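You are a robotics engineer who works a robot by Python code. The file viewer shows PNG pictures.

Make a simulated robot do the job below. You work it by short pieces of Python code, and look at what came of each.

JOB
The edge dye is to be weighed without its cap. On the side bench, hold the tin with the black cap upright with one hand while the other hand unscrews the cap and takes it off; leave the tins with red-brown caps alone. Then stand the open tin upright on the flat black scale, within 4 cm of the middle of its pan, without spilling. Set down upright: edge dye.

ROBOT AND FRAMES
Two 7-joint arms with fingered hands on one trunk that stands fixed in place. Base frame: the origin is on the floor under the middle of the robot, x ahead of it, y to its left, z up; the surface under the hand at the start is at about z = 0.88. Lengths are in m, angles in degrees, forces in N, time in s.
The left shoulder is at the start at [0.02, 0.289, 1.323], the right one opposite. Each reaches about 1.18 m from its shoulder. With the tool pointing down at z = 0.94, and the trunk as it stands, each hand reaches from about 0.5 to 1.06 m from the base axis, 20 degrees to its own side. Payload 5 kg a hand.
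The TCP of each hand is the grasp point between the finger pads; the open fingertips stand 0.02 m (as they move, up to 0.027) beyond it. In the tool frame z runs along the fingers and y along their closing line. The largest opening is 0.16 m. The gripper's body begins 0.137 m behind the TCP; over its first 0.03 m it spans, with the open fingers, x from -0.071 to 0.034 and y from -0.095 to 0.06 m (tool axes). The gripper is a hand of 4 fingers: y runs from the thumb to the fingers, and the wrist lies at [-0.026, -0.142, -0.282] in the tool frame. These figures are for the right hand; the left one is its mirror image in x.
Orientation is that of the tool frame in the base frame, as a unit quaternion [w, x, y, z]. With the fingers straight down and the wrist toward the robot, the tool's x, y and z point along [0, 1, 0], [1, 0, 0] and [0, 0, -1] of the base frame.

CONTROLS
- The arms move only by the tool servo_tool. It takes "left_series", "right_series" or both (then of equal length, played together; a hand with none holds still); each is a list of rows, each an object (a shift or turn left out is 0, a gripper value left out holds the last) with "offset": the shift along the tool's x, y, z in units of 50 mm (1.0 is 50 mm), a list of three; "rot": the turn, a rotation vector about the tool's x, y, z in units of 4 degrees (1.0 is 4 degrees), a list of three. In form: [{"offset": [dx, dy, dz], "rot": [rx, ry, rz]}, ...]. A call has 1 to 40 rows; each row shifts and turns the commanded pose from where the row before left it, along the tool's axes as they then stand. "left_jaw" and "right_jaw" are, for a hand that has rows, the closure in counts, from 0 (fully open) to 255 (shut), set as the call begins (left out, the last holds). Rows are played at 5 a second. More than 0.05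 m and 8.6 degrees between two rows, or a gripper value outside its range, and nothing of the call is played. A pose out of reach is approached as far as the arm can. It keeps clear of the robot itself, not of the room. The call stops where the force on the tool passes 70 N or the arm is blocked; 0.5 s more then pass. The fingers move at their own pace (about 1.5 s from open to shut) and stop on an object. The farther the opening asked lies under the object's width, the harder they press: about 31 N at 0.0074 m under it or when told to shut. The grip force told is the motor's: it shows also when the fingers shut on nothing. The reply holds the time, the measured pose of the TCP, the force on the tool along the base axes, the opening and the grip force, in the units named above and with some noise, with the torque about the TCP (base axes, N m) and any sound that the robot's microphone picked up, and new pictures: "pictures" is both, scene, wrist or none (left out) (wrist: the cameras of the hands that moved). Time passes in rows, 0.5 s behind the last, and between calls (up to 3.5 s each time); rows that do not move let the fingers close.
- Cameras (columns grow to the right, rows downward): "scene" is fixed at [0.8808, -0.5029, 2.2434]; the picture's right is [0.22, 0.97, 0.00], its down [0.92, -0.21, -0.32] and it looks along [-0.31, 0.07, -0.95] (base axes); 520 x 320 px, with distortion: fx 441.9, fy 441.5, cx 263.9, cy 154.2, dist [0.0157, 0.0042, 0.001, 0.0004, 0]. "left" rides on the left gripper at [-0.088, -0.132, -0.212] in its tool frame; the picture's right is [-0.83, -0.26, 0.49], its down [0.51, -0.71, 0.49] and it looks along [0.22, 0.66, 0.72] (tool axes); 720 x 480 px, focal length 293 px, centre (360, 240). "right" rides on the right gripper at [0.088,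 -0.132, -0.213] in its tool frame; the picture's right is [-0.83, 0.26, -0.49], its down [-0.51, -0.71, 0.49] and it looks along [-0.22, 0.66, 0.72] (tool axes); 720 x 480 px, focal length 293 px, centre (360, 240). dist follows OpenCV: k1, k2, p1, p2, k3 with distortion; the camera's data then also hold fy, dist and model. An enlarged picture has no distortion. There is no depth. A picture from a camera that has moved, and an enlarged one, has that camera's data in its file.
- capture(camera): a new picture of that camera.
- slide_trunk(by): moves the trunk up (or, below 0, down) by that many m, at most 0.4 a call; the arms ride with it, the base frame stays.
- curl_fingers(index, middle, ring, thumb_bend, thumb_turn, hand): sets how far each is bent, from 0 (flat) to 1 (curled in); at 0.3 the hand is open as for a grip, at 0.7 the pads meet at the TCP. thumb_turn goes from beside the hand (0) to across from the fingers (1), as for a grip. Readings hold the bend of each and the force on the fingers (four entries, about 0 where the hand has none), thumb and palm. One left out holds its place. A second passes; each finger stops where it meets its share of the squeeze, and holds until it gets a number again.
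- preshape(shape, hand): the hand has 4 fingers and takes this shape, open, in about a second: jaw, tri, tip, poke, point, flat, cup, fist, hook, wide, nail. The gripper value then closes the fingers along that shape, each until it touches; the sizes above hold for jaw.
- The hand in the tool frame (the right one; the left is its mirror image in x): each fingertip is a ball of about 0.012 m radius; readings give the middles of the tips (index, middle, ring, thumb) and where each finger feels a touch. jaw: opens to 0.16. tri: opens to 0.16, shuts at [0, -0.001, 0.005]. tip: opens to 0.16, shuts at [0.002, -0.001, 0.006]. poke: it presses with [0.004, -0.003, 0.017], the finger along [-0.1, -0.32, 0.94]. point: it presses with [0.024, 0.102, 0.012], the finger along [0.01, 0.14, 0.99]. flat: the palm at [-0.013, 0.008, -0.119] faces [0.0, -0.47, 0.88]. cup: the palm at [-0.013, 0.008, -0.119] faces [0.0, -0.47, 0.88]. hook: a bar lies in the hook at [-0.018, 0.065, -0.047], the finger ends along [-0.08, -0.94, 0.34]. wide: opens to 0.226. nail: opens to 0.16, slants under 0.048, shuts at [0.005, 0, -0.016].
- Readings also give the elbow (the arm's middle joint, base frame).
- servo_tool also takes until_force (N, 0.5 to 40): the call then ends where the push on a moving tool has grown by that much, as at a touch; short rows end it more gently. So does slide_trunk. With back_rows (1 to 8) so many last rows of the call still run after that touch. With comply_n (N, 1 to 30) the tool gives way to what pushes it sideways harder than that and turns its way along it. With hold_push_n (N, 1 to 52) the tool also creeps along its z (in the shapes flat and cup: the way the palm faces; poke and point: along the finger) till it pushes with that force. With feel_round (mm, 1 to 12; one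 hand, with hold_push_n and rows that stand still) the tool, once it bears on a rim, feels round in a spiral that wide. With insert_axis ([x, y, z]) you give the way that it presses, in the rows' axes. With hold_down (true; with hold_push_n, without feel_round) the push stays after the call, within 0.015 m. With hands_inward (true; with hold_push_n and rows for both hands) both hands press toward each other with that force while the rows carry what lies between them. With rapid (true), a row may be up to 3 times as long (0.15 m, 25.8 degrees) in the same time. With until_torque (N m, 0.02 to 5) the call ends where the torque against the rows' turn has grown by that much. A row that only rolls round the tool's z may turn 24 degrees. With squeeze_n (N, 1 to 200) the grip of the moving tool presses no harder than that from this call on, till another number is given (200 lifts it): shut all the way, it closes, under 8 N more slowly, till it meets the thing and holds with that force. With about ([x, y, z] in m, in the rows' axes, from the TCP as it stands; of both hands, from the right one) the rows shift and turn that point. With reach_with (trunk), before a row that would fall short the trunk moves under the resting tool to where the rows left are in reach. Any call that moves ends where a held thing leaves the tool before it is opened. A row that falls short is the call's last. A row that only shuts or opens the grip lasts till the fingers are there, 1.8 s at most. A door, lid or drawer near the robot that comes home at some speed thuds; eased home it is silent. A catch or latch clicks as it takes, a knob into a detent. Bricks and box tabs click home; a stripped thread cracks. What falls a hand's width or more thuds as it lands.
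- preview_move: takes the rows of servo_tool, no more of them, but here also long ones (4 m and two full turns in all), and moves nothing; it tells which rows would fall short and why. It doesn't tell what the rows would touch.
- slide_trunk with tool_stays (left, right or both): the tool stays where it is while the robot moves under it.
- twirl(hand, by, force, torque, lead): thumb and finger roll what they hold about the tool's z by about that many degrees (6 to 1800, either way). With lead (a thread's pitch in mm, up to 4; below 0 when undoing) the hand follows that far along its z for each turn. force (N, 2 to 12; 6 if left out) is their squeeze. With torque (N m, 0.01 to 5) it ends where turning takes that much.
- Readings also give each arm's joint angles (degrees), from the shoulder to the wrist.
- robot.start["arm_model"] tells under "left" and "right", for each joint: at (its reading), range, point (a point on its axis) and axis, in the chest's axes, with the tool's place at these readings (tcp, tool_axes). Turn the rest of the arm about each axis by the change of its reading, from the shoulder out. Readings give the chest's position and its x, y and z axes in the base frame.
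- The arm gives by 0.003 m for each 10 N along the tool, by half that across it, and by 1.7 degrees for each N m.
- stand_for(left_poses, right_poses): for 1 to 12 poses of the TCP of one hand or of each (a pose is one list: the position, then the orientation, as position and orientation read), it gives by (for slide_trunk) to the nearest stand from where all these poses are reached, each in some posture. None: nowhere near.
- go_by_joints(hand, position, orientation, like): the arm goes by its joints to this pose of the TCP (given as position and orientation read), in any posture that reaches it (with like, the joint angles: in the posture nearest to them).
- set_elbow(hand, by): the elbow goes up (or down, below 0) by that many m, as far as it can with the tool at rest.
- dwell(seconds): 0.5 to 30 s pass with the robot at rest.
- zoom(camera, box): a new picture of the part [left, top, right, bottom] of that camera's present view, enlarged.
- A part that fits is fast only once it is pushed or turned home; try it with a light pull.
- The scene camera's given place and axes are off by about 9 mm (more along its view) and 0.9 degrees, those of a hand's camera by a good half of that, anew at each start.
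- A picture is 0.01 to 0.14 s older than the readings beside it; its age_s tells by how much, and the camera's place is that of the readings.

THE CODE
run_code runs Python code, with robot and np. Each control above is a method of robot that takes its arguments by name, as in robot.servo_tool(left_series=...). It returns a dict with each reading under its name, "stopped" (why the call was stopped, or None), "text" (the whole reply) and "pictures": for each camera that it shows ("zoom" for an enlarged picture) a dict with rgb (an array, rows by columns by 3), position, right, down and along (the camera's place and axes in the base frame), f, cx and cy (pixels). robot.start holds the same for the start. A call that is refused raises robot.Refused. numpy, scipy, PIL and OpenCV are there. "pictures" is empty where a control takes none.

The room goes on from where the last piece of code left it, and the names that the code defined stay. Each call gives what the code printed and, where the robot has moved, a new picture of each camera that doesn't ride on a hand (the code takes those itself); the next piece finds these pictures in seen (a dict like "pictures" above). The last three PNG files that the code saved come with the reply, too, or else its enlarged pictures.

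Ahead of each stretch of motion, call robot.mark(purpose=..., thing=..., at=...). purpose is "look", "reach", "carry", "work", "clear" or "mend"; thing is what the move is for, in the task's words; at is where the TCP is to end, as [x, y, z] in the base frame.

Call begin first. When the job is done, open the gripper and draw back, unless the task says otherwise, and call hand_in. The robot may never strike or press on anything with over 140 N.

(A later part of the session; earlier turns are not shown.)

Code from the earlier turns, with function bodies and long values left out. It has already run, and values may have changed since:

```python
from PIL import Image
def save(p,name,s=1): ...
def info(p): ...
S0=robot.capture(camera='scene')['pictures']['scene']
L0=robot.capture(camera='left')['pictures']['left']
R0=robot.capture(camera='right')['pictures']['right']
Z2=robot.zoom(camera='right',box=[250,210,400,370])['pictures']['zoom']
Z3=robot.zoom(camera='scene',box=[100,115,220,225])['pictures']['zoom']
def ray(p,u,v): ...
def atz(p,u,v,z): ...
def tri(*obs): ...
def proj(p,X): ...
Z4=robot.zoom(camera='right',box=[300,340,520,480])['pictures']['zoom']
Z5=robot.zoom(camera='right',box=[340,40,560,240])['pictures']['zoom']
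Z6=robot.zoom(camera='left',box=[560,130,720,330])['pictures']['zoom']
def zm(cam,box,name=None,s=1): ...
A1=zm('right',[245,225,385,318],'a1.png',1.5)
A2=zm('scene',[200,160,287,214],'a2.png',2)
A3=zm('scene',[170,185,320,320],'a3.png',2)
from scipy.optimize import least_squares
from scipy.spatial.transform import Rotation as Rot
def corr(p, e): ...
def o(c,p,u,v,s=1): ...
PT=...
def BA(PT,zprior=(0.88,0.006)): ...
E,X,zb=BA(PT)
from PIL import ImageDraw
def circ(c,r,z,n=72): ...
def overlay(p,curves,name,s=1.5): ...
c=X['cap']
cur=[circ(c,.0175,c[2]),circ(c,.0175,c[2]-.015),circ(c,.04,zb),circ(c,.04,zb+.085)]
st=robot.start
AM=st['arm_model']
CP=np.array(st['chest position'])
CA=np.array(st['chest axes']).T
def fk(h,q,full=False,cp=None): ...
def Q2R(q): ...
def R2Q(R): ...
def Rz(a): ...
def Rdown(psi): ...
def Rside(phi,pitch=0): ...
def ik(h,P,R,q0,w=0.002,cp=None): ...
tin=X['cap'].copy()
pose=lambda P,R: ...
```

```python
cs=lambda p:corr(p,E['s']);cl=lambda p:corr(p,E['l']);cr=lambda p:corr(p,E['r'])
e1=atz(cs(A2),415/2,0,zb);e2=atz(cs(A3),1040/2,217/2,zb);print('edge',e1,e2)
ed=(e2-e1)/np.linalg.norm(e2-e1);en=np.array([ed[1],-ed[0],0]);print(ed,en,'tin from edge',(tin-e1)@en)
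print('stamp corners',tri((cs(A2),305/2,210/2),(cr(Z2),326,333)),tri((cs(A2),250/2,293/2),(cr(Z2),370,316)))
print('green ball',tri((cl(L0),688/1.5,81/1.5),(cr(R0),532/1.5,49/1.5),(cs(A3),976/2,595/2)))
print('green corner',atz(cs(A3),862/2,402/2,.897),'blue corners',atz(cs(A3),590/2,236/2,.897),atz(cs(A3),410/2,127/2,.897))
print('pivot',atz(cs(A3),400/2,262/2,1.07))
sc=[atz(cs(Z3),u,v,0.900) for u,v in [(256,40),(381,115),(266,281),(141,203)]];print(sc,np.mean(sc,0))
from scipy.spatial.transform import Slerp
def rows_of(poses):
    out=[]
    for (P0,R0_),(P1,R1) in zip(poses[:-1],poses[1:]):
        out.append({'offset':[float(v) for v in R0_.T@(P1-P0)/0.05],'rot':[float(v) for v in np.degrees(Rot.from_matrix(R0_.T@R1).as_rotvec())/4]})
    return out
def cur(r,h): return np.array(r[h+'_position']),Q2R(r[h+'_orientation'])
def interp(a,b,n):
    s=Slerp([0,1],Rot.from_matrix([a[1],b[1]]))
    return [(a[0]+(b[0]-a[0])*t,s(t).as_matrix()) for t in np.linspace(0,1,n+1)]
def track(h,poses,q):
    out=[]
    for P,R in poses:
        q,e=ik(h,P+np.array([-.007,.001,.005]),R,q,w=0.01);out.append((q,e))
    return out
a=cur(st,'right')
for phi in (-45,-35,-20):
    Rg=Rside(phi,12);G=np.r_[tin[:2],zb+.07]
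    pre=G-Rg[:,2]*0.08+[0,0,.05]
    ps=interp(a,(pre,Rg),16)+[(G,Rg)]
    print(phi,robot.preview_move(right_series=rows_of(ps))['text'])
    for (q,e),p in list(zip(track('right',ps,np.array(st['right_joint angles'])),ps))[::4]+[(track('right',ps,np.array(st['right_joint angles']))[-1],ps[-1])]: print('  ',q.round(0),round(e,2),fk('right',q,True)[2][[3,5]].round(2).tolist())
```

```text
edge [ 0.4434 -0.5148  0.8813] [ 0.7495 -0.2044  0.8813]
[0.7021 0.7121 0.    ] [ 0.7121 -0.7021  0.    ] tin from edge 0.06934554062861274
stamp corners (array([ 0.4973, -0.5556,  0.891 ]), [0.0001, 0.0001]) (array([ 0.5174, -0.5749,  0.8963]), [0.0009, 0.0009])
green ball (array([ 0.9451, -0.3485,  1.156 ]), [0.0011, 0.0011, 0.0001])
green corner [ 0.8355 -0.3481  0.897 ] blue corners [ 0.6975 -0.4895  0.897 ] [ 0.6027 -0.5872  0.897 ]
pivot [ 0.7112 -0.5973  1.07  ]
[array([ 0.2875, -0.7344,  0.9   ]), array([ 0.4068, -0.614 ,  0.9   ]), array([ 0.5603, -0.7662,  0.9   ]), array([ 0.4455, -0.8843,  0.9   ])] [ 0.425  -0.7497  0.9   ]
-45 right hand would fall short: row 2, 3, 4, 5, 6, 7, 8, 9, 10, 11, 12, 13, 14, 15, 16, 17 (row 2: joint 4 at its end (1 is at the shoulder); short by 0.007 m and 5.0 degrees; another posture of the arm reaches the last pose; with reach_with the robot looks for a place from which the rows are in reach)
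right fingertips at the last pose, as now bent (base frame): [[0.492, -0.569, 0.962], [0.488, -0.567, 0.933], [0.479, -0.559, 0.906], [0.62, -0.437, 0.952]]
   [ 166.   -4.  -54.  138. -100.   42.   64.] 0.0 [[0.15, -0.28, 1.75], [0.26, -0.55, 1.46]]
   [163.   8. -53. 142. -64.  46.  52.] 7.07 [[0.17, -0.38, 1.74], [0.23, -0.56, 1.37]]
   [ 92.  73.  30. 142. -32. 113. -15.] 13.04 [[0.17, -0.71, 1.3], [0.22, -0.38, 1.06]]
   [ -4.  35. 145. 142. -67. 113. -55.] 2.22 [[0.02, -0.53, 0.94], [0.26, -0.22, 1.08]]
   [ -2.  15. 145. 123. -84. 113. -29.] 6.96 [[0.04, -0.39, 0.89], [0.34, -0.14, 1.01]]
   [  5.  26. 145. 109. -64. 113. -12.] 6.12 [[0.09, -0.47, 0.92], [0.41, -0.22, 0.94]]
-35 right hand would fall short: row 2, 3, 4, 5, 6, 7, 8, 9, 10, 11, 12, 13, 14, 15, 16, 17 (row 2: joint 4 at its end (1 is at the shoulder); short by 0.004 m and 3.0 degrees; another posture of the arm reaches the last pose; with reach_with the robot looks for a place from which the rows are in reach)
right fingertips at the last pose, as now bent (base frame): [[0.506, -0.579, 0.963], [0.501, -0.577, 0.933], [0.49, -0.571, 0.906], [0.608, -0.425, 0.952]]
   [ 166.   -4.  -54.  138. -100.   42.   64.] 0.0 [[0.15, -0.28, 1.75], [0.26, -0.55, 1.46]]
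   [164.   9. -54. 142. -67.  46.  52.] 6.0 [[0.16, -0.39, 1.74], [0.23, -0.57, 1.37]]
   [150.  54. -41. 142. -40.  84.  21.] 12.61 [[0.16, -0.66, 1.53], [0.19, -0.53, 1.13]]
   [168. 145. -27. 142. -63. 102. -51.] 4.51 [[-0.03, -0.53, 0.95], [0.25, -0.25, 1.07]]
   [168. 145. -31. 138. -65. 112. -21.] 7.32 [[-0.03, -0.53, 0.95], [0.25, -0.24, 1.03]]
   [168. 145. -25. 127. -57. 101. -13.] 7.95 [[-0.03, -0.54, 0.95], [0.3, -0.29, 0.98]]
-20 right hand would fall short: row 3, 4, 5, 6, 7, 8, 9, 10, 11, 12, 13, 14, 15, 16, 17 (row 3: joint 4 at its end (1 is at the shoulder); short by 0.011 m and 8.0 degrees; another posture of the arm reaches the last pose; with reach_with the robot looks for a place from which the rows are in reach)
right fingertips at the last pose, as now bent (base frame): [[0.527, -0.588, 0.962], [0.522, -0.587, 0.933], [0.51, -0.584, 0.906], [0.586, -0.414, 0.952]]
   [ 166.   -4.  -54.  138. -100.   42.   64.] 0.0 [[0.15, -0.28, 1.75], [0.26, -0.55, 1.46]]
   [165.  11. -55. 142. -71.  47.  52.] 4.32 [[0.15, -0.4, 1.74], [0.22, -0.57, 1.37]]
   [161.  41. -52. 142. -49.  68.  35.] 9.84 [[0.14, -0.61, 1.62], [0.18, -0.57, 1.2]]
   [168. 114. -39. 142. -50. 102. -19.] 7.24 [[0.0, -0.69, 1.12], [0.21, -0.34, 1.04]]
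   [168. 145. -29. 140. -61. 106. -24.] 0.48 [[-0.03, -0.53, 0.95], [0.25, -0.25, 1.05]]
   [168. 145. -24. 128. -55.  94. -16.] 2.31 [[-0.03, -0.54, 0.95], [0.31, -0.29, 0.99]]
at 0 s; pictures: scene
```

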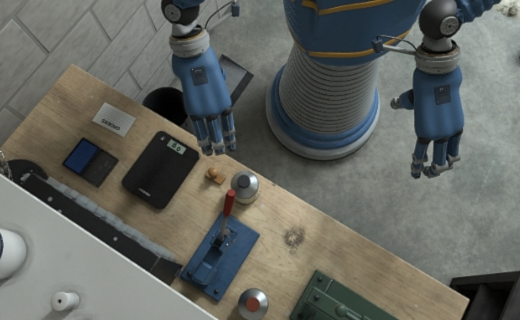

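```python
OFF=np.array([-.007,.001,.005])
def fkfast(h):
    m=AM[h];Pn=np.array(m['point']);Ax=np.array(m['axis']);Ax=Ax/np.linalg.norm(Ax,axis=1)[:,None];at=np.array(m['at']);tcp=np.array(m['tcp']);TA=np.array(m['tool_axes']).T
    K=np.array([[[0,-a[2],a[1]],[a[2],0,-a[0]],[-a[1],a[0],0]] for a in Ax]);K2=K@K
    def f(q,dz=0):
        R=CA.copy();t=CP-OFF+[0,0,dz];pts=np.zeros((7,3));ax=np.zeros((7,3));th=np.radians(q-at)
        for i in range(7):
            pts[i]=R@Pn[i]+t;ax[i]=R@Ax[i]
            Ri=np.eye(3)+np.sin(th[i])*K[i]+(1-np.cos(th[i]))*K2[i]
            t=t+R@(Pn[i]-Ri@Pn[i]);R=R@Ri
        return R@tcp+t,R@TA,pts,ax
    return f
FK={h:fkfast(h) for h in ('left','right')}
def ik2(h,P,R,q0,dz=0,it=60):
    lo,hi=np.array(AM[h]['range']).T;q=np.array(q0,float)
    for k in range(it):
        p,Rt,pts,ax=FK[h](q,dz);e=np.r_[P-p,0.3*Rot.from_matrix(R@Rt.T).as_rotvec()]
        if np.linalg.norm(e)<2e-4: break
        J=np.r_[np.cross(ax,p-pts).T,0.3*ax.T]
        d=np.degrees(J.T@np.linalg.solve(J@J.T+1e-4*np.eye(6),e));d*=min(1,15/np.abs(d).max())
        q=np.clip(q+d,lo,hi)
    return q,np.linalg.norm(e)
def margin(h,q):
    lo,hi=np.array(AM[h]['range']).T;return np.minimum(q-lo,hi-q).min()
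rng=np.random.default_rng(0)
def sols(h,P,R,n=150,dz=0):
    lo,hi=np.array(AM[h]['range']).T;out=[]
    for i in range(n):
        q,e=ik2(h,P,R,rng.uniform(lo,hi),dz)
        if e<1e-3 and all(np.abs(q-o).max()>14 for o in out): out.append(q)
    return sorted(out,key=lambda q:(np.sign(q[5]),q[0]))
for nm,xy,z,phi in [('grasp',tin[:2],.951,-45),('grasp',tin[:2],.951,-30),('work',(.745,-.30),.951,0),('scale',(.43,-.755),.97,-35)]:
    print(nm,phi)
    for q in sols('right',np.r_[xy,z],Rside(phi,12)):
        print('  ',q.round(0),'m',round(margin('right',q)),'elbow',FK['right'](q)[2][3].round(2))
```

```text
grasp -45
   [  96.   20.   30.  110. -110. -115.  -97.] m 0 elbow [ 0.45 -0.43  1.33]
   [103.   0.  12. 110. -95. -93. -92.] m 22 elbow [ 0.47 -0.29  1.39]
   [105. -23.  -6. 110. -78. -68. -94.] m 0 elbow [ 0.43 -0.12  1.39]
   [ 96.  20.  30. 110.  70. 115.  83.] m 0 elbow [ 0.45 -0.43  1.33]
   [102.   4.  16. 110.  83.  97.  87.] m 18 elbow [ 0.47 -0.32  1.38]
   [105. -23.  -6. 110. 102.  68.  86.] m 0 elbow [ 0.43 -0.12  1.39]
grasp -30
   [   5.   34.  143.  120.  126. -115.  166.] m 0 elbow [ 0.09 -0.52  0.94]
   [  99.   17.   20.  120. -122. -110.  -93.] m 5 elbow [ 0.46 -0.41  1.35]
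   [103. -23.  -8. 120. -99. -69. -78.] m 0 elbow [ 0.44 -0.12  1.38]
   [  5.  34. 143. 120. -54. 115. -14.] m 0 elbow [ 0.08 -0.52  0.94]
   [ 97.  22.  24. 120.  54. 115.  84.] m 0 elbow [ 0.45 -0.45  1.34]
   [104. -17.  -4. 120.  79.  76. 101.] m 6 elbow [ 0.45 -0.16  1.39]
work 0
   [ 11.  16. 146. 107. 124. -79. 154.] m 1 elbow [ 0.14 -0.4   0.9 ]
   [ 32.  33. 117. 107. 142. -99. 172.] m 0 elbow [ 0.25 -0.51  0.99]
   [  51.   37.   91.  107.  158. -108. -172.] m 0 elbow [ 0.32 -0.53  1.08]
   [  88.   24.   44.  107. -164. -110. -134.] m 0 elbow [ 0.44 -0.45  1.28]
   [ 105.  -19.    2.  107. -124.  -80.  -94.] m 4 elbow [ 0.44 -0.14  1.4 ]
   [ 13.  19. 143. 107. -54.  83. -24.] m 4 elbow [ 0.15 -0.42  0.91]
   [ 23.  29. 128. 107. -45.  93. -15.] m 19 elbow [ 0.21 -0.48  0.96]
   [ 35.  34. 112. 107. -35. 101.  -5.] m 14 elbow [ 0.26 -0.52  1.01]
   [ 51.  37.  92. 107. -23. 108.   7.] m 7 elbow [ 0.32 -0.53  1.08]
   [ 63.  36.  77. 107. -12. 111.  18.] m 4 elbow [ 0.36 -0.53  1.14]
   [ 75.  32.  61. 107.   0. 112.  31.] m 3 elbow [ 0.4 -0.5  1.2]
   [ 92.  20.  38. 107.  22. 108.  52.] m 7 elbow [ 0.46 -0.42  1.3 ]
   [105. -11.   9. 107.  51.  87.  81.] m 12 elbow [ 0.46 -0.2   1.4 ]
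scale -35
   [  -9.  -13. -141.  127.  129.  -44.  126.] m 6 elbow [-0.01 -0.21  0.88]
   [  76.  -23.  -51.  127. -128.  -46.  -32.] m 0 elbow [ 0.43 -0.14  1.19]
   [  94.   -1.  -30.  127. -129.  -70.  -54.] m 17 elbow [ 0.48 -0.3   1.32]
   [ 101.   14.  -21.  127. -134.  -83.  -67.] m 17 elbow [ 0.46 -0.41  1.37]
   [ 110.   63.    5.  127. -164. -112. -112.] m 0 elbow [ 0.23 -0.69  1.36]
   [ 148.  119.   -3.  127.  149. -104. -172.] m 0 elbow [-0.06 -0.68  1.11]
   [ -14.   -6. -147.  127.  -53.   51.  -47.] m 0 elbow [-0.05 -0.27  0.88]
   [-14.  80. 147. 127. -15. 113.  29.] m 0 elbow [ 0.03 -0.73  1.22]
   [  -1.  -20. -133.  127.  -47.   35.  -66.] m 3 elbow [ 0.04 -0.16  0.89]
   [  8.  83. 123. 127. -11. 114.  34.] m 1 elbow [ 0.06 -0.73  1.24]
   [ 27.  84. 102. 127.  -9. 114.  37.] m 1 elbow [ 0.07 -0.73  1.25]
   [ 49.  84.  80. 127.  -7. 114.  39.] m 1 elbow [ 0.08 -0.73  1.26]
   [ 76.  83.  51. 127.  -4. 115.  43.] m 0 elbow [ 0.1  -0.73  1.28]
   [ 91.  80.  34. 127.  -1. 115.  47.] m 0 elbow [ 0.12 -0.73  1.29]
   [ 99.   7. -24. 127.  49.  77. 119.] m 17 elbow [ 0.47 -0.36  1.35]
   [108.  36. -10. 127.  36.  99.  95.] m 16 elbow [ 0.38 -0.56  1.4 ]
   [109.  67.   9. 127.  12. 113.  63.] m 2 elbow [ 0.21 -0.7   1.34]
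   [149. 138.   7. 127. -42.  92.  -9.] m 9 elbow [-0.12 -0.59  1.02]
   [152. 108. -14. 127. -22. 110.  19.] m 5 elbow [-0.01 -0.71  1.17]
   [170.  99. -37. 127. -14. 113.  30.] m 0 elbow [ 0.04 -0.73  1.22]
at 0 s; pictures: none, as the robot has not moved
```

```python
def RsideL(phi,pitch=0): return Rside(phi,pitch)@np.diag([-1,-1,1.])
for phi in (-80,-95,-110):
    print('left grasp',phi)
    Rg=RsideL(phi,12);G=np.r_[tin[:2],.951]
    for q in sols('left',G,Rg,80):
        print('  ',q.round(0),'m',round(margin('left',q)),'elbow',FK['left'](q)[2][3].round(2),'wrist',FK['left'](q)[2][5].round(2))
    pre=G-Rg[:,2]*0.10+[0,0,.03]
    ps=interp(cur(st,'left'),(pre,Rg),16)+[(G,Rg)]
    print(robot.preview_move(left_series=rows_of(ps))['text'])
for psi in (-100,-70,-30,0,40,70):
    print('right cap',psi)
    q,e=ik2('right',np.r_[tin[:2],1.01],Rdown(psi),st['right_joint angles']);print('  ',q.round(0),round(e,4),FK['right'](q)[2][3].round(2))
```

```text
left grasp -80
   [ 36. -13. 101.  77. 144. -41. 153.] m 10 elbow [0.28 0.16 0.97] wrist [ 0.37 -0.25  0.98]
   [ 51. -12.  84.  77. 150. -50. 172.] m 0 elbow [0.36 0.16 1.05] wrist [ 0.36 -0.25  0.98]
   [  64.  -15.   69.   77.  158.  -57. -172.] m 0 elbow [0.4  0.14 1.12] wrist [ 0.36 -0.25  0.98]
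   [ 21. -18. 117.  77. -37.  31. -49.] m 5 elbow [0.19 0.12 0.93] wrist [ 0.37 -0.25  0.98]
   [ 54. -12.  80.  77. -28.  52.  -4.] m 11 elbow [0.37 0.16 1.06] wrist [ 0.37 -0.25  0.98]
   [ 75. -20.  57.  77. -15.  61.  22.] m 3 elbow [0.42 0.1  1.2 ] wrist [ 0.37 -0.25  0.98]
every row is in reach
left fingertips at the last pose, as now bent (base frame): [[0.644, -0.492, 0.964], [0.644, -0.487, 0.934], [0.643, -0.475, 0.907], [0.462, -0.52, 0.953]]
left grasp -95
   [  19.  -19.  130.   75. -164.  -22.   70.] m 0 elbow [0.19 0.12 0.94] wrist [ 0.44 -0.21  0.98]
   [ 38.  -9. 105.  75. 164. -22. 134.] m 0 elbow [0.31 0.18 0.98] wrist [ 0.44 -0.21  0.98]
   [ 44.  -8.  98.  75. 158. -24. 149.] m 6 elbow [0.34 0.19 1.01] wrist [ 0.44 -0.21  0.98]
   [ 53.  -7.  87.  75. 152. -28. 169.] m 3 elbow [0.38 0.2  1.05] wrist [ 0.44 -0.21  0.98]
   [  68.  -11.   68.   75.  149.  -36. -164.] m 8 elbow [0.42 0.17 1.15] wrist [ 0.44 -0.21  0.98]
   [  87.  -23.   43.   75.  155.  -48. -133.] m 0 elbow [0.43 0.09 1.27] wrist [ 0.44 -0.21  0.98]
   [  21.  -17.  128.   75.   13.   21. -103.] m 6 elbow [0.2  0.13 0.94] wrist [ 0.44 -0.21  0.98]
   [ 29. -12. 117.  75.  -2.  20. -75.] m 11 elbow [0.25 0.16 0.95] wrist [ 0.44 -0.21  0.98]
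   [ 46.  -8.  96.  75. -24.  24. -27.] m 15 elbow [0.34 0.19 1.02] wrist [ 0.44 -0.21  0.98]
   [ 57.  -8.  83.  75. -30.  30.  -4.] m 15 elbow [0.39 0.19 1.07] wrist [ 0.44 -0.21  0.98]
   [ 67. -10.  70.  75. -31.  36.  14.] m 13 elbow [0.42 0.18 1.14] wrist [ 0.44 -0.21  0.98]
   [ 87. -23.  43.  75. -25.  48.  47.] m 0 elbow [0.43 0.09 1.27] wrist [ 0.44 -0.21  0.98]
every row is in reach
left fingertips at the last pose, as now bent (base frame): [[0.643, -0.516, 0.964], [0.644, -0.511, 0.934], [0.646, -0.499, 0.907], [0.46, -0.495, 0.953]]
left grasp -110
   [  24.  -23.  143.   66. -123.  -35.   23.] m 0 elbow [0.21 0.09 0.96] wrist [ 0.52 -0.19  0.98]
   [  38.  -12.  117.   66. -112.  -17.   43.] m 11 elbow [0.3  0.17 0.99] wrist [ 0.52 -0.19  0.98]
   [  51.   -8.   98.   66. -131.   -4.   83.] m 15 elbow [0.37 0.19 1.04] wrist [ 0.52 -0.19  0.98]
   [  53.   -7.   94.   66. -159.   -3.  115.] m 5 elbow [0.38 0.2  1.06] wrist [ 0.52 -0.19  0.98]
   [ 55.  -7.  91.  66. 158.  -3. 161.] m 6 elbow [0.39 0.2  1.07] wrist [ 0.52 -0.19  0.98]
   [  62.   -8.   81.   66.  116.   -8. -146.] m 15 elbow [0.41 0.19 1.11] wrist [ 0.52 -0.19  0.98]
   [  88.  -23.   37.   66.  125.  -38. -104.] m 0 elbow [0.43 0.09 1.28] wrist [ 0.52 -0.19  0.98]
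   [  29.  -17.  131.   66.   63.   27. -149.] m 6 elbow [0.25 0.13 0.96] wrist [ 0.52 -0.19  0.98]
   [  45.   -9.  106.   66.   66.    9. -122.] m 14 elbow [0.34 0.19 1.02] wrist [ 0.52 -0.19  0.98]
   [ 50.  -8.  98.  66.  49.   4. -97.] m 15 elbow [0.37 0.19 1.04] wrist [ 0.52 -0.19  0.98]
   [ 53.  -7.  95.  66.  24.   3. -68.] m 16 elbow [0.38 0.2  1.05] wrist [ 0.52 -0.19  0.98]
   [ 53.  -7.  93.  66.   9.   3. -52.] m 16 elbow [0.38 0.2  1.06] wrist [ 0.52 -0.19  0.98]
   [ 54.  -7.  92.  66. -12.   3. -30.] m 16 elbow [0.38 0.2  1.06] wrist [ 0.52 -0.19  0.98]
   [ 56.  -7.  89.  66. -37.   4.  -2.] m 16 elbow [0.39 0.2  1.07] wrist [ 0.52 -0.19  0.98]
   [ 62.  -8.  80.  66. -66.   9.  37.] m 15 elbow [0.41 0.19 1.11] wrist [ 0.52 -0.19  0.98]
   [ 79. -15.  54.  66. -63.  27.  63.] m 8 elbow [0.44 0.15 1.22] wrist [ 0.52 -0.19  0.98]
   [ 88. -23.  37.  66. -55.  38.  76.] m 0 elbow [0.43 0.09 1.28] wrist [ 0.52 -0.19  0.98]
every row is in reach
left fingertips at the last pose, as now bent (base frame): [[0.636, -0.539, 0.964], [0.639, -0.534, 0.934], [0.644, -0.524, 0.907], [0.465, -0.472, 0.953]]
right cap -100
   [136. -16. -22. 113. -21. -31. 112.] 0.0001 [ 0.35 -0.18  1.61]
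right cap -70
   [137. -20. -27. 125. -28.  -4.  94.] 0.0 [ 0.34 -0.16  1.61]
right cap -30
   [139. -11. -33. 131. -39.  28.  61.] 0.0 [ 0.34 -0.23  1.63]
right cap 0
   [143.   6. -34. 126. -63.  35.  43.] 0.0001 [ 0.32 -0.35  1.66]
right cap 40
   [ 142.   16.  -34.  112. -106.   47.   42.] 0.0 [ 0.31 -0.43  1.63]
right cap 70
   [ 137.   19.  -31.   98. -128.   61.   38.] 0.0 [ 0.33 -0.45  1.6 ]
at 0 s; pictures: scene
```

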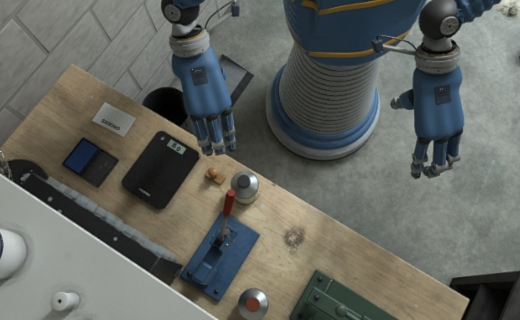

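```python
def prof(n,a=0.25):
    t=(np.arange(n)+.5)/n;v=np.minimum(1,np.minimum(t,1-t)/a);s=np.r_[0,np.cumsum(v)];return s/s[-1]
def path(a,b,n,ctrl=(),acc=0.25):
    C=np.array([a[0],*ctrl,b[0]],float);sl=Slerp([0,1],Rot.from_matrix([a[1],b[1]]))
    def bez(t):
        Q=C.copy()
        while len(Q)>1: Q=Q[:-1]*(1-t)+Q[1:]*t
        return Q[0]
    tt=np.linspace(0,1,200);B=np.array([bez(t) for t in tt]);L=np.r_[0,np.cumsum(np.linalg.norm(np.diff(B,axis=0),axis=1))]
    L=L/L[-1] if L[-1]>1e-6 else tt
    return [(bez(np.interp(s,L,tt)),sl(min(1,s)).as_matrix()) for s in prof(n,acc)]
def cnt(w): return int(round(255*(1-w/0.16)))
def show(r,hs=('left','right')):
    print('t',r['time_s'],'stopped',r['stopped'])
    for h in hs:
        for k in ('position','orientation','ft_force','torque','opening','grip_force','bend','finger forces','fingertips','joint angles'):
            print(' ',h,k,r.get(h+'_'+k))
    for l in r['text'].split('\n'):
        if not l.startswith(('left_','right_','time_s','trunk','chest')): print('  >',l)
RL=RsideL(-85,12);GL=np.r_[tin[:2],zb+.068]-RL[:,2]*0.003
preL=GL-RL[:,2]*0.10+[0,0,.008]
pl=path(cur(st,'left'),(preL,RL),18,[preL-RL[:,2]*0.12+[0,0,.02]])
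preR=np.r_[tin[:2],tin[2]+.06]
pr=path(cur(st,'right'),(preR,Rdown(-90)),18,[preR+[-.04,0,.05]])
pv=robot.preview_move(left_series=rows_of(pl),right_series=rows_of(pr))['text'];print(pv)
if 'fall short' not in pv:
    robot.mark(purpose='reach',thing='black cap of the edge dye tin',at=[float(v) for v in preR])
    r=robot.preshape(shape='tri',hand='right');show(r,['right'])
    robot.mark(purpose='reach',thing='edge dye tin (left hand) and its black cap (right hand)',at=[float(v) for v in preL])
    r=robot.servo_tool(left_series=rows_of(pl),right_series=rows_of(pr),left_jaw=cnt(.128),right_jaw=cnt(.07),pictures='wrist');show(r)
    L1=r['pictures']['left'];R1=r['pictures']['right'];save(L1,'l1.png',1.5);save(R1,'r1.png',1.5)
    cmdL=pl[-1];cmdR=pr[-1]
```

```text
every row is in reach
left fingertips at the last pose, as now bent (base frame): [[0.636, -0.4, 0.991], [0.636, -0.395, 0.962], [0.636, -0.383, 0.934], [0.452, -0.411, 0.981]]
right fingertips at the last pose, as now bent (base frame): [[0.563, -0.591, 1.072], [0.533, -0.592, 1.071], [0.504, -0.593, 1.077], [0.552, -0.407, 1.074]]
t 0.9 stopped None
  right position [0.4059, -0.5256, 1.169]
  right orientation [-0.001, 0.707, 0.707, 0.0]
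  right ft_force [-0.7, 0.3, 0.6]
  right torque [0.02, 0.01, 0.01]
  right opening 0.158
  right grip_force 0.0
  right bend [0.31, 0.3, 0.94, 0.3, 0.97]
  right finger forces [0.0, 0.0, 0.0, 0.0, 0.1, 0.1]
  right fingertips [[0.015, 0.0908, 0.005], [-0.0164, 0.0923, 0.0056], [-0.0453, -0.0109, -0.0844], [-0.0002, -0.0924, 0.0037]]
  right joint angles [166.0, -4.4, -54.1, 138.0, -99.3, 41.9, 63.4]
t 5.8 stopped None
  left position [0.5448, -0.3992, 0.9803]
  left orientation [0.461, 0.527, 0.573, -0.425]
  left ft_force [0.0, 0.4, -0.2]
  left torque [-0.01, 0.0, -0.02]
  left opening 0.1299
  left grip_force 0.0
  left bend [0.38, 0.38, 0.38, 0.37, 0.98]
  left finger forces [0.1, 0.0, 0.0, 0.0, 0.1, 0.0]
  left fingertips [[-0.0108, 0.0753, 0.0053], [0.0194, 0.0766, 0.0054], [0.0479, 0.0779, 0.0005], [0.0009, -0.0782, 0.0051]]
  left joint angles [73.1, -1.5, 65.1, 96.3, -23.4, 56.9, 11.6]
  right position [0.5535, -0.5001, 1.079]
  right orientation [0.002, 1.0, -0.001, 0.0]
  right ft_force [0.4, -0.3, 0.5]
  right torque [-0.04, -0.01, -0.01]
  right opening 0.07
  right grip_force 0.1
  right bend [0.53, 0.52, 0.95, 0.53, 1.0]
  right finger forces [0.0, 0.0, 0.0, 0.0, 0.0, 0.0]
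  right fingertips [[0.0143, 0.0466, 0.0069], [-0.0161, 0.0479, 0.0066], [-0.0453, -0.0102, -0.0861], [0.0003, -0.0483, 0.005]]
  right joint angles [148.6, -7.5, -14.3, 117.9, -43.6, -34.7, 119.1]
  > left joints allow a turn about the tool's z of: [310.0, -360.0]
  > right joints allow a turn about the tool's z of: [150.0, -300.0]
at 6 s; pictures: scene, l1.png, r1.png
```

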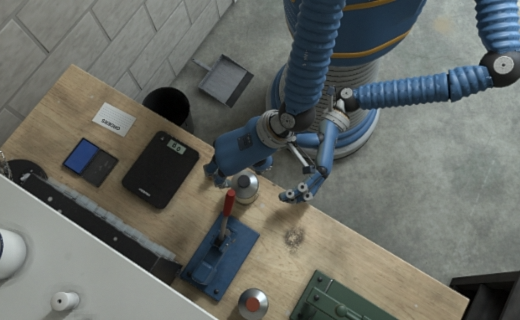

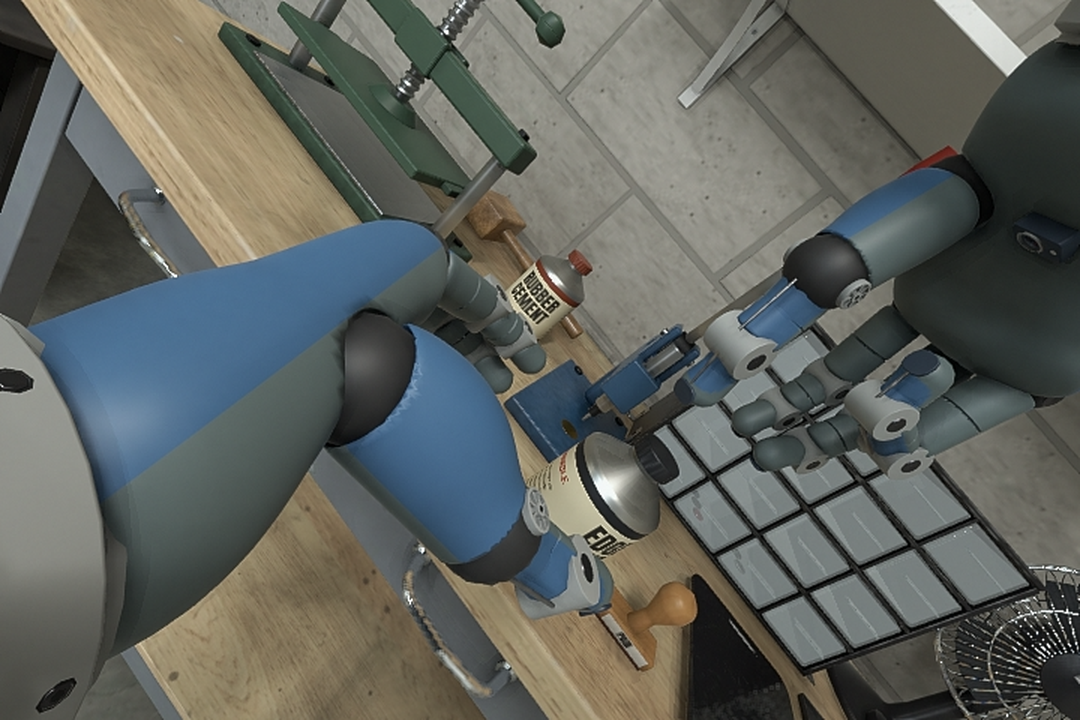

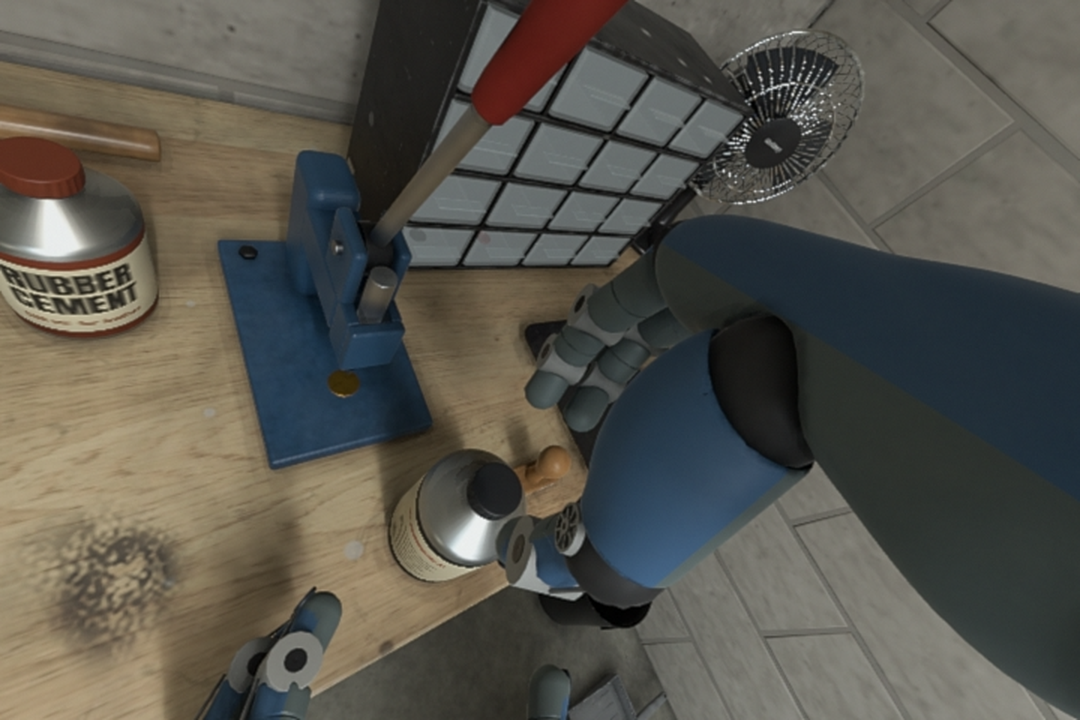

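```python
r1=r
B1=zm('right',[190,230,430,480],'b1.png',1.5)
B2=zm('left',[340,230,560,400],'b2.png',1.5)
B3=zm('scene',[195,150,335,236],'b3.png',2)
def tips(r,h):
    P,R=cur(r,h);return np.array(r[h+'_fingertips'])@R.T+P
def marks(p,pts,name,s=1.5,rad=.012,curves=()):
    im=Image.fromarray(p['rgb'].astype(np.uint8));im=im.resize((int(im.width*s),int(im.height*s)),Image.LANCZOS);d=ImageDraw.Draw(im)
    for P in pts:
        u,v=proj(p,P)[0]*s;k=rad*p['f']/((P-p['position'])@p['along'])*s
        d.ellipse([u-k,v-k,u+k,v+k],outline=(0,255,0))
    for C in curves: d.line([tuple(q) for q in proj(p,C)*s],fill=(255,0,0),width=1)
    im.save(name)
def tinc(c,z0): return [circ(c,.018,z0+.134),circ(c,.018,z0+.120),circ(c,.042,z0),circ(c,.042,z0+.09)]
allt=np.r_[tips(r,'left'),tips(r,'right')]
marks(cr(B1),allt,'b1.png',curves=tinc(tin,zb));marks(cl(B2),allt,'b2.png',curves=tinc(tin,zb));marks(cs(B3),allt,'b3.png',2,curves=tinc(tin,zb))
```

```text
at 6 s; pictures: b1.png, b2.png, b3.png
```

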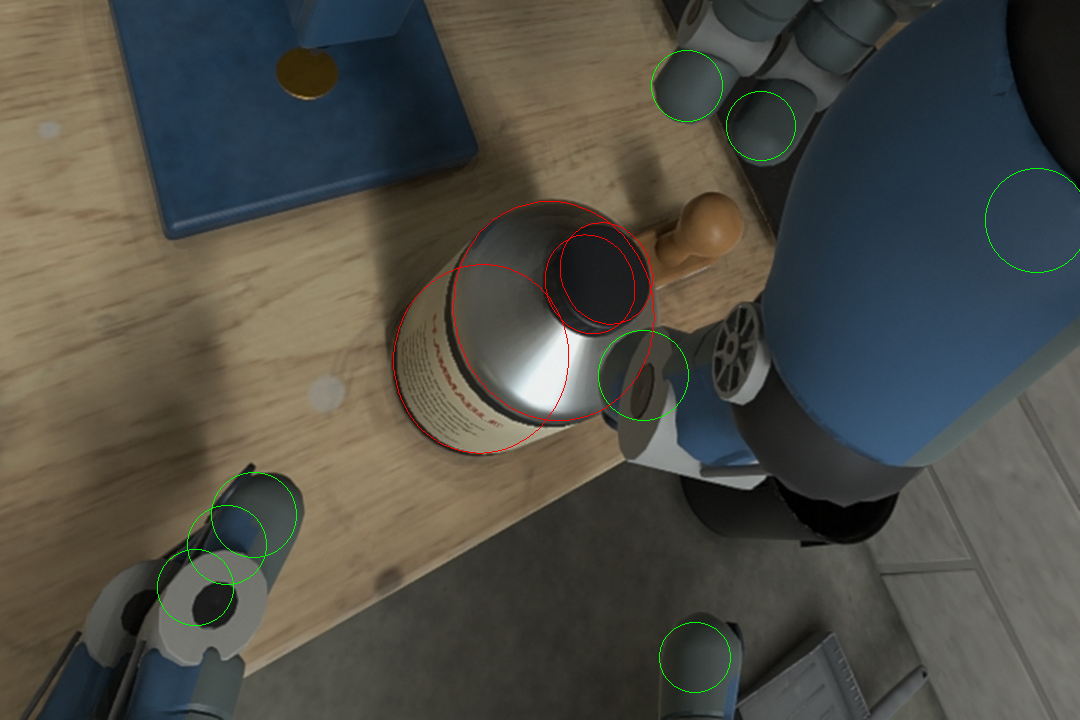

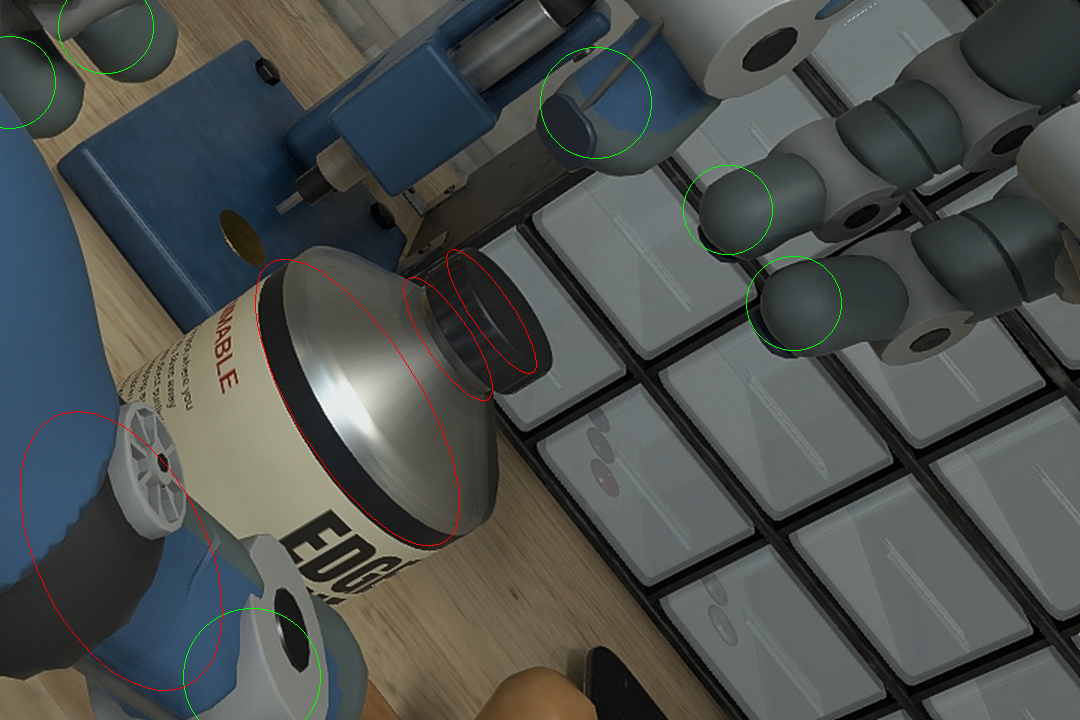

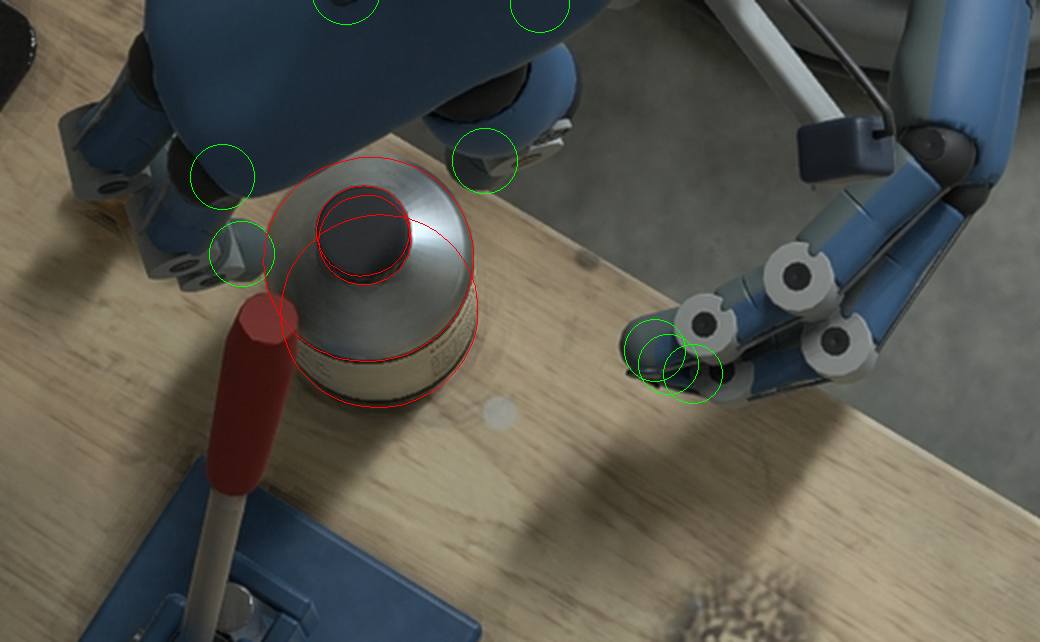

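```python
PT['cap']+= [o('r',B1,605,273,1.5),o('l',B2,507,311,1.5)]
PT['b_spot1']+=[o('r',B1,326,393,1.5)]
PT['b_spot2']+=[o('r',B1,49,129,1.5)]
PT['b_knot']+=[o('r',B1,387,580,1.5)]
PT['brass']+=[o('r',B1,307,73,1.5),o('l',B2,242,237,1.5)]
PT['knob']+=[o('r',B1,711,224,1.5),o('l',L1,677,604,1.5)]
PT['bluebolt']=[o('s',A3,382,507,2),o('r',R1,247,252,1.5),o('l',B2,268,70,1.5)]
PT['redcap']+=[o('l',L1,583,261,1.5)]
PT['bolt2']+=[o('l',L1,524,135,1.5)]
PT['gball']=[o('l',L0,688,81,1.5),o('r',R0,532,49,1.5),o('s',A3,976,595,2),o('l',L1,550,29,1.5)]
tl=tips(r1,'left');tr=tips(r1,'right')
KN=[(tr[0],o('r',B1,688,86,1.5)),(tr[1],o('r',B1,764,129,1.5)),(tl[0],o('r',B1,261,512,1.5)),(tl[3],o('r',B1,698,652,1.5)),
    (tr[0],o('l',B2,743,212,1.5)),(tr[1],o('l',B2,808,305,1.5)),(tl[0],o('l',B2,130,36,1.5)),(tl[1],o('l',B2,38,92,1.5)),
    (tl[0],o('s',B3,651,348,2)),(tr[0],o('s',B3,243,251,2))]
def BA2(PT,KN):
    names=list(PT);X0=np.array([tri(*[(p,u,v) for c,p,u,v in PT[n]])[0] for n in names])
    ci={'s':0,'l':1,'r':2}
    sig=np.array([[.005,.005,.009]+[np.radians(.55)]*3]+[[.003]*3+[np.radians(.4)]*3]*2)
    def res(x):
        E=x[:18].reshape(3,6);zb=x[18];X=x[19:].reshape(-1,3);r=list((E/sig).ravel())+[(zb-.88)/.006]
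        def e(P,c,p,u,v,m):
            d=np.linalg.norm(P-p['position']);s=np.hypot(1.0,p['f']*np.hypot(m/d,0.001))
            return list((proj(corr(p,E[ci[c]]),P)[0]-[u,v])/s)
        for n,P in zip(names,X):
            for ob in PT[n]: r+=e(P,*ob,.005 if n=='lever2' else .0004)
            if n.startswith('b_'): r.append((P[2]-zb)/0.0005)
        for P,ob in KN: r+=e(P,*ob,.001)
        return np.array(r)
    s=least_squares(res,np.r_[np.zeros(18),.88,X0.ravel()],loss='soft_l1',f_scale=2,x_scale=0.01)
    cov=np.linalg.inv(s.jac.T@s.jac);sd=np.sqrt(np.diag(cov))
    E=s.x[:18].reshape(3,6);X=dict(zip(names,s.x[19:].reshape(-1,3)))
    print('cost',s.cost,len(s.fun)-len(s.x),'zb',s.x[18],sd[18]);print(E[:,:3],np.degrees(E[:,3:]))
    for i,n in enumerate(names): print(n,X[n],sd[19+3*i:22+3*i])
    return dict(zip('slr',E)),X,s.x[18]
E,X,zb=BA2(PT,KN);tin=X['cap'].copy()
marks(cr(B1),allt,'b1.png',curves=tinc(tin,tin[2]-.134));marks(cl(B2),allt,'b2.png',curves=tinc(tin,tin[2]-.134))
```

```text
cost 21.588180156195243 84 zb 0.8798819792421171 0.0012800346880101393
[[-0.0074 -0.0008 -0.0172]
 [-0.004  -0.0002 -0.0112]
 [-0.0025 -0.0006  0.0022]] [[-0.7724 -0.1639  0.5152]
 [-0.0778 -0.4372  0.1645]
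 [ 0.2003  0.4107  0.292 ]]
cap [ 0.5556 -0.5006  1.015 ] [0.0005 0.0006 0.0008]
b_spot1 [ 0.6124 -0.4597  0.8799] [0.0006 0.0006 0.0013]
b_knot [ 0.5563 -0.4076  0.8799] [0.0006 0.0006 0.0013]
b_spot2 [ 0.7664 -0.5088  0.8798] [0.0009 0.0008 0.0014]
b_spot3 [ 0.9406 -0.4611  0.88  ] [0.0016 0.0011 0.0014]
knob [ 0.4871 -0.586   0.9408] [0.0006 0.0008 0.0013]
lever [ 0.649  -0.5371  1.2936] [0.0016 0.001  0.001 ]
lever2 [ 0.6761 -0.5628  1.2003] [0.0049 0.0037 0.0049]
redcap [ 0.8918 -0.5503  1.0151] [0.0017 0.0012 0.0016]
bolt1 [ 0.8707 -0.347   0.9067] [0.0019 0.0011 0.0026]
bolt2 [ 0.9132 -0.3874  1.0693] [0.0019 0.001  0.0014]
brass [ 0.6932 -0.5785  0.8983] [0.0009 0.0009 0.0014]
T [ 0.3234 -0.7268  0.9006] [0.0009 0.0022 0.0038]
d1 [ 0.3329 -0.7013  0.8981] [0.0009 0.002  0.0038]
d2 [ 0.3493 -0.7189  0.8977] [0.0009 0.0021 0.0037]
corner [1.0244 0.0654 0.8817] [0.0041 0.0035 0.0046]
bluebolt [ 0.8349 -0.6512  0.9017] [0.0015 0.0015 0.0018]
gball [ 0.9517 -0.3484  1.1592] [0.002  0.001  0.0013]
at 6 s; pictures: b1.png, b2.png
```

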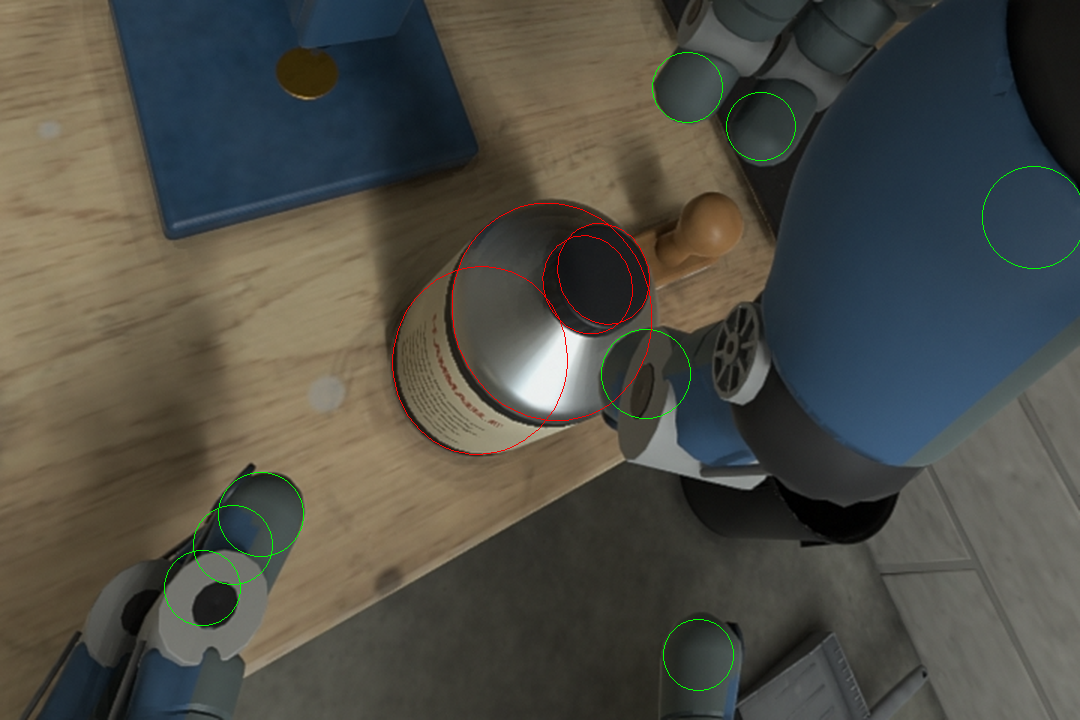

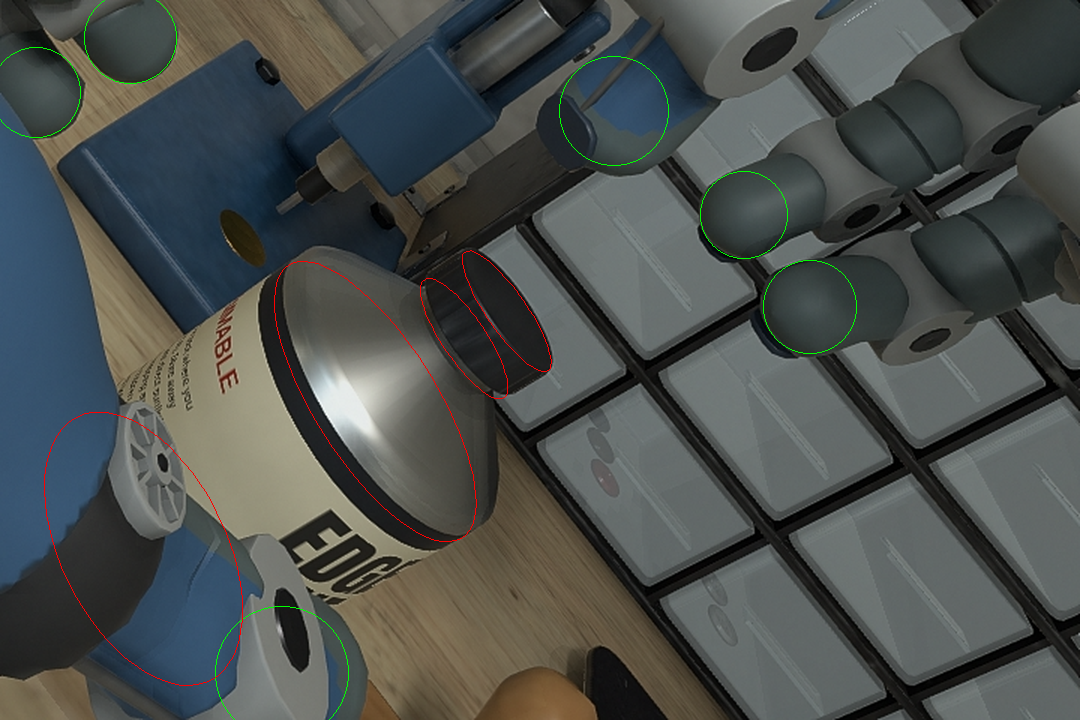

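```python
hz=np.r_[RL[:2,2]/np.linalg.norm(RL[:2,2]),0]
GL=np.r_[tin[:2],zb+.068]+hz*0.003
pl=path(cmdL,(GL,RL),7)
robot.mark(purpose='reach',thing='edge dye tin',at=[float(v) for v in GL])
r=robot.servo_tool(left_series=rows_of(pl));show(r,['left']);cmdL=pl[-1]
Z0={'offset':[0,0,0],'rot':[0,0,0]}
if r['stopped'] is None and np.linalg.norm(r['left_ft_force'])<3:
    r=robot.servo_tool(left_series=[Z0]*2,left_jaw=255);show(r,['left'])
r2=r
B1=zm('right',[190,230,430,480]);B2=zm('left',[400,270,660,480])
allt=np.r_[tips(r,'left'),tips(r,'right')]
marks(cr(B1),allt,'b1.png',curves=tinc(tin,tin[2]-.134));marks(cl(B2),allt,'b2.png',curves=tinc(tin,tin[2]-.134))
```

```text
t 7.7 stopped None
  left position [0.5546, -0.5036, 0.9488]
  left orientation [0.463, 0.526, 0.572, -0.426]
  left ft_force [-0.5, -0.6, -0.4]
  left torque [-0.01, -0.01, -0.03]
  left opening 0.1299
  left grip_force 0.1
  left bend [0.38, 0.38, 0.38, 0.37, 0.98]
  left finger forces [0.0, 0.0, 0.0, 0.0, 0.0, 0.0]
  left fingertips [[-0.0108, 0.0753, 0.0053], [0.0194, 0.0766, 0.0054], [0.0479, 0.0779, 0.0005], [0.0009, -0.0782, 0.0051]]
  left joint angles [68.2, -14.3, 65.7, 76.7, -23.7, 50.9, 13.5]
  > left joints allow a turn about the tool's z of: [80.0, -150.0]
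t 10.4 stopped None
  left position [0.555, -0.504, 0.949]
  left orientation [0.464, 0.526, 0.572, -0.425]
  left ft_force [0.2, -0.8, 0.4]
  left torque [-0.03, -0.16, -0.03]
  left opening 0.0741
  left grip_force 31.1
  left bend [0.52, 0.51, 0.52, 0.51, 1.0]
  left finger forces [15.1, 10.3, 4.2, 0.1, 29.9, 0.0]
  left fingertips [[-0.0093, 0.0488, 0.0062], [0.0196, 0.0499, 0.0058], [0.0488, 0.0505, -0.0002], [-0.0011, -0.0522, 0.0046]]
  left joint angles [68.2, -14.4, 65.6, 76.6, -23.7, 51.1, 13.3]
  > left joints allow a turn about the tool's z of: [80.0, -150.0]
at 10 s; pictures: scene, b1.png, b2.png
```

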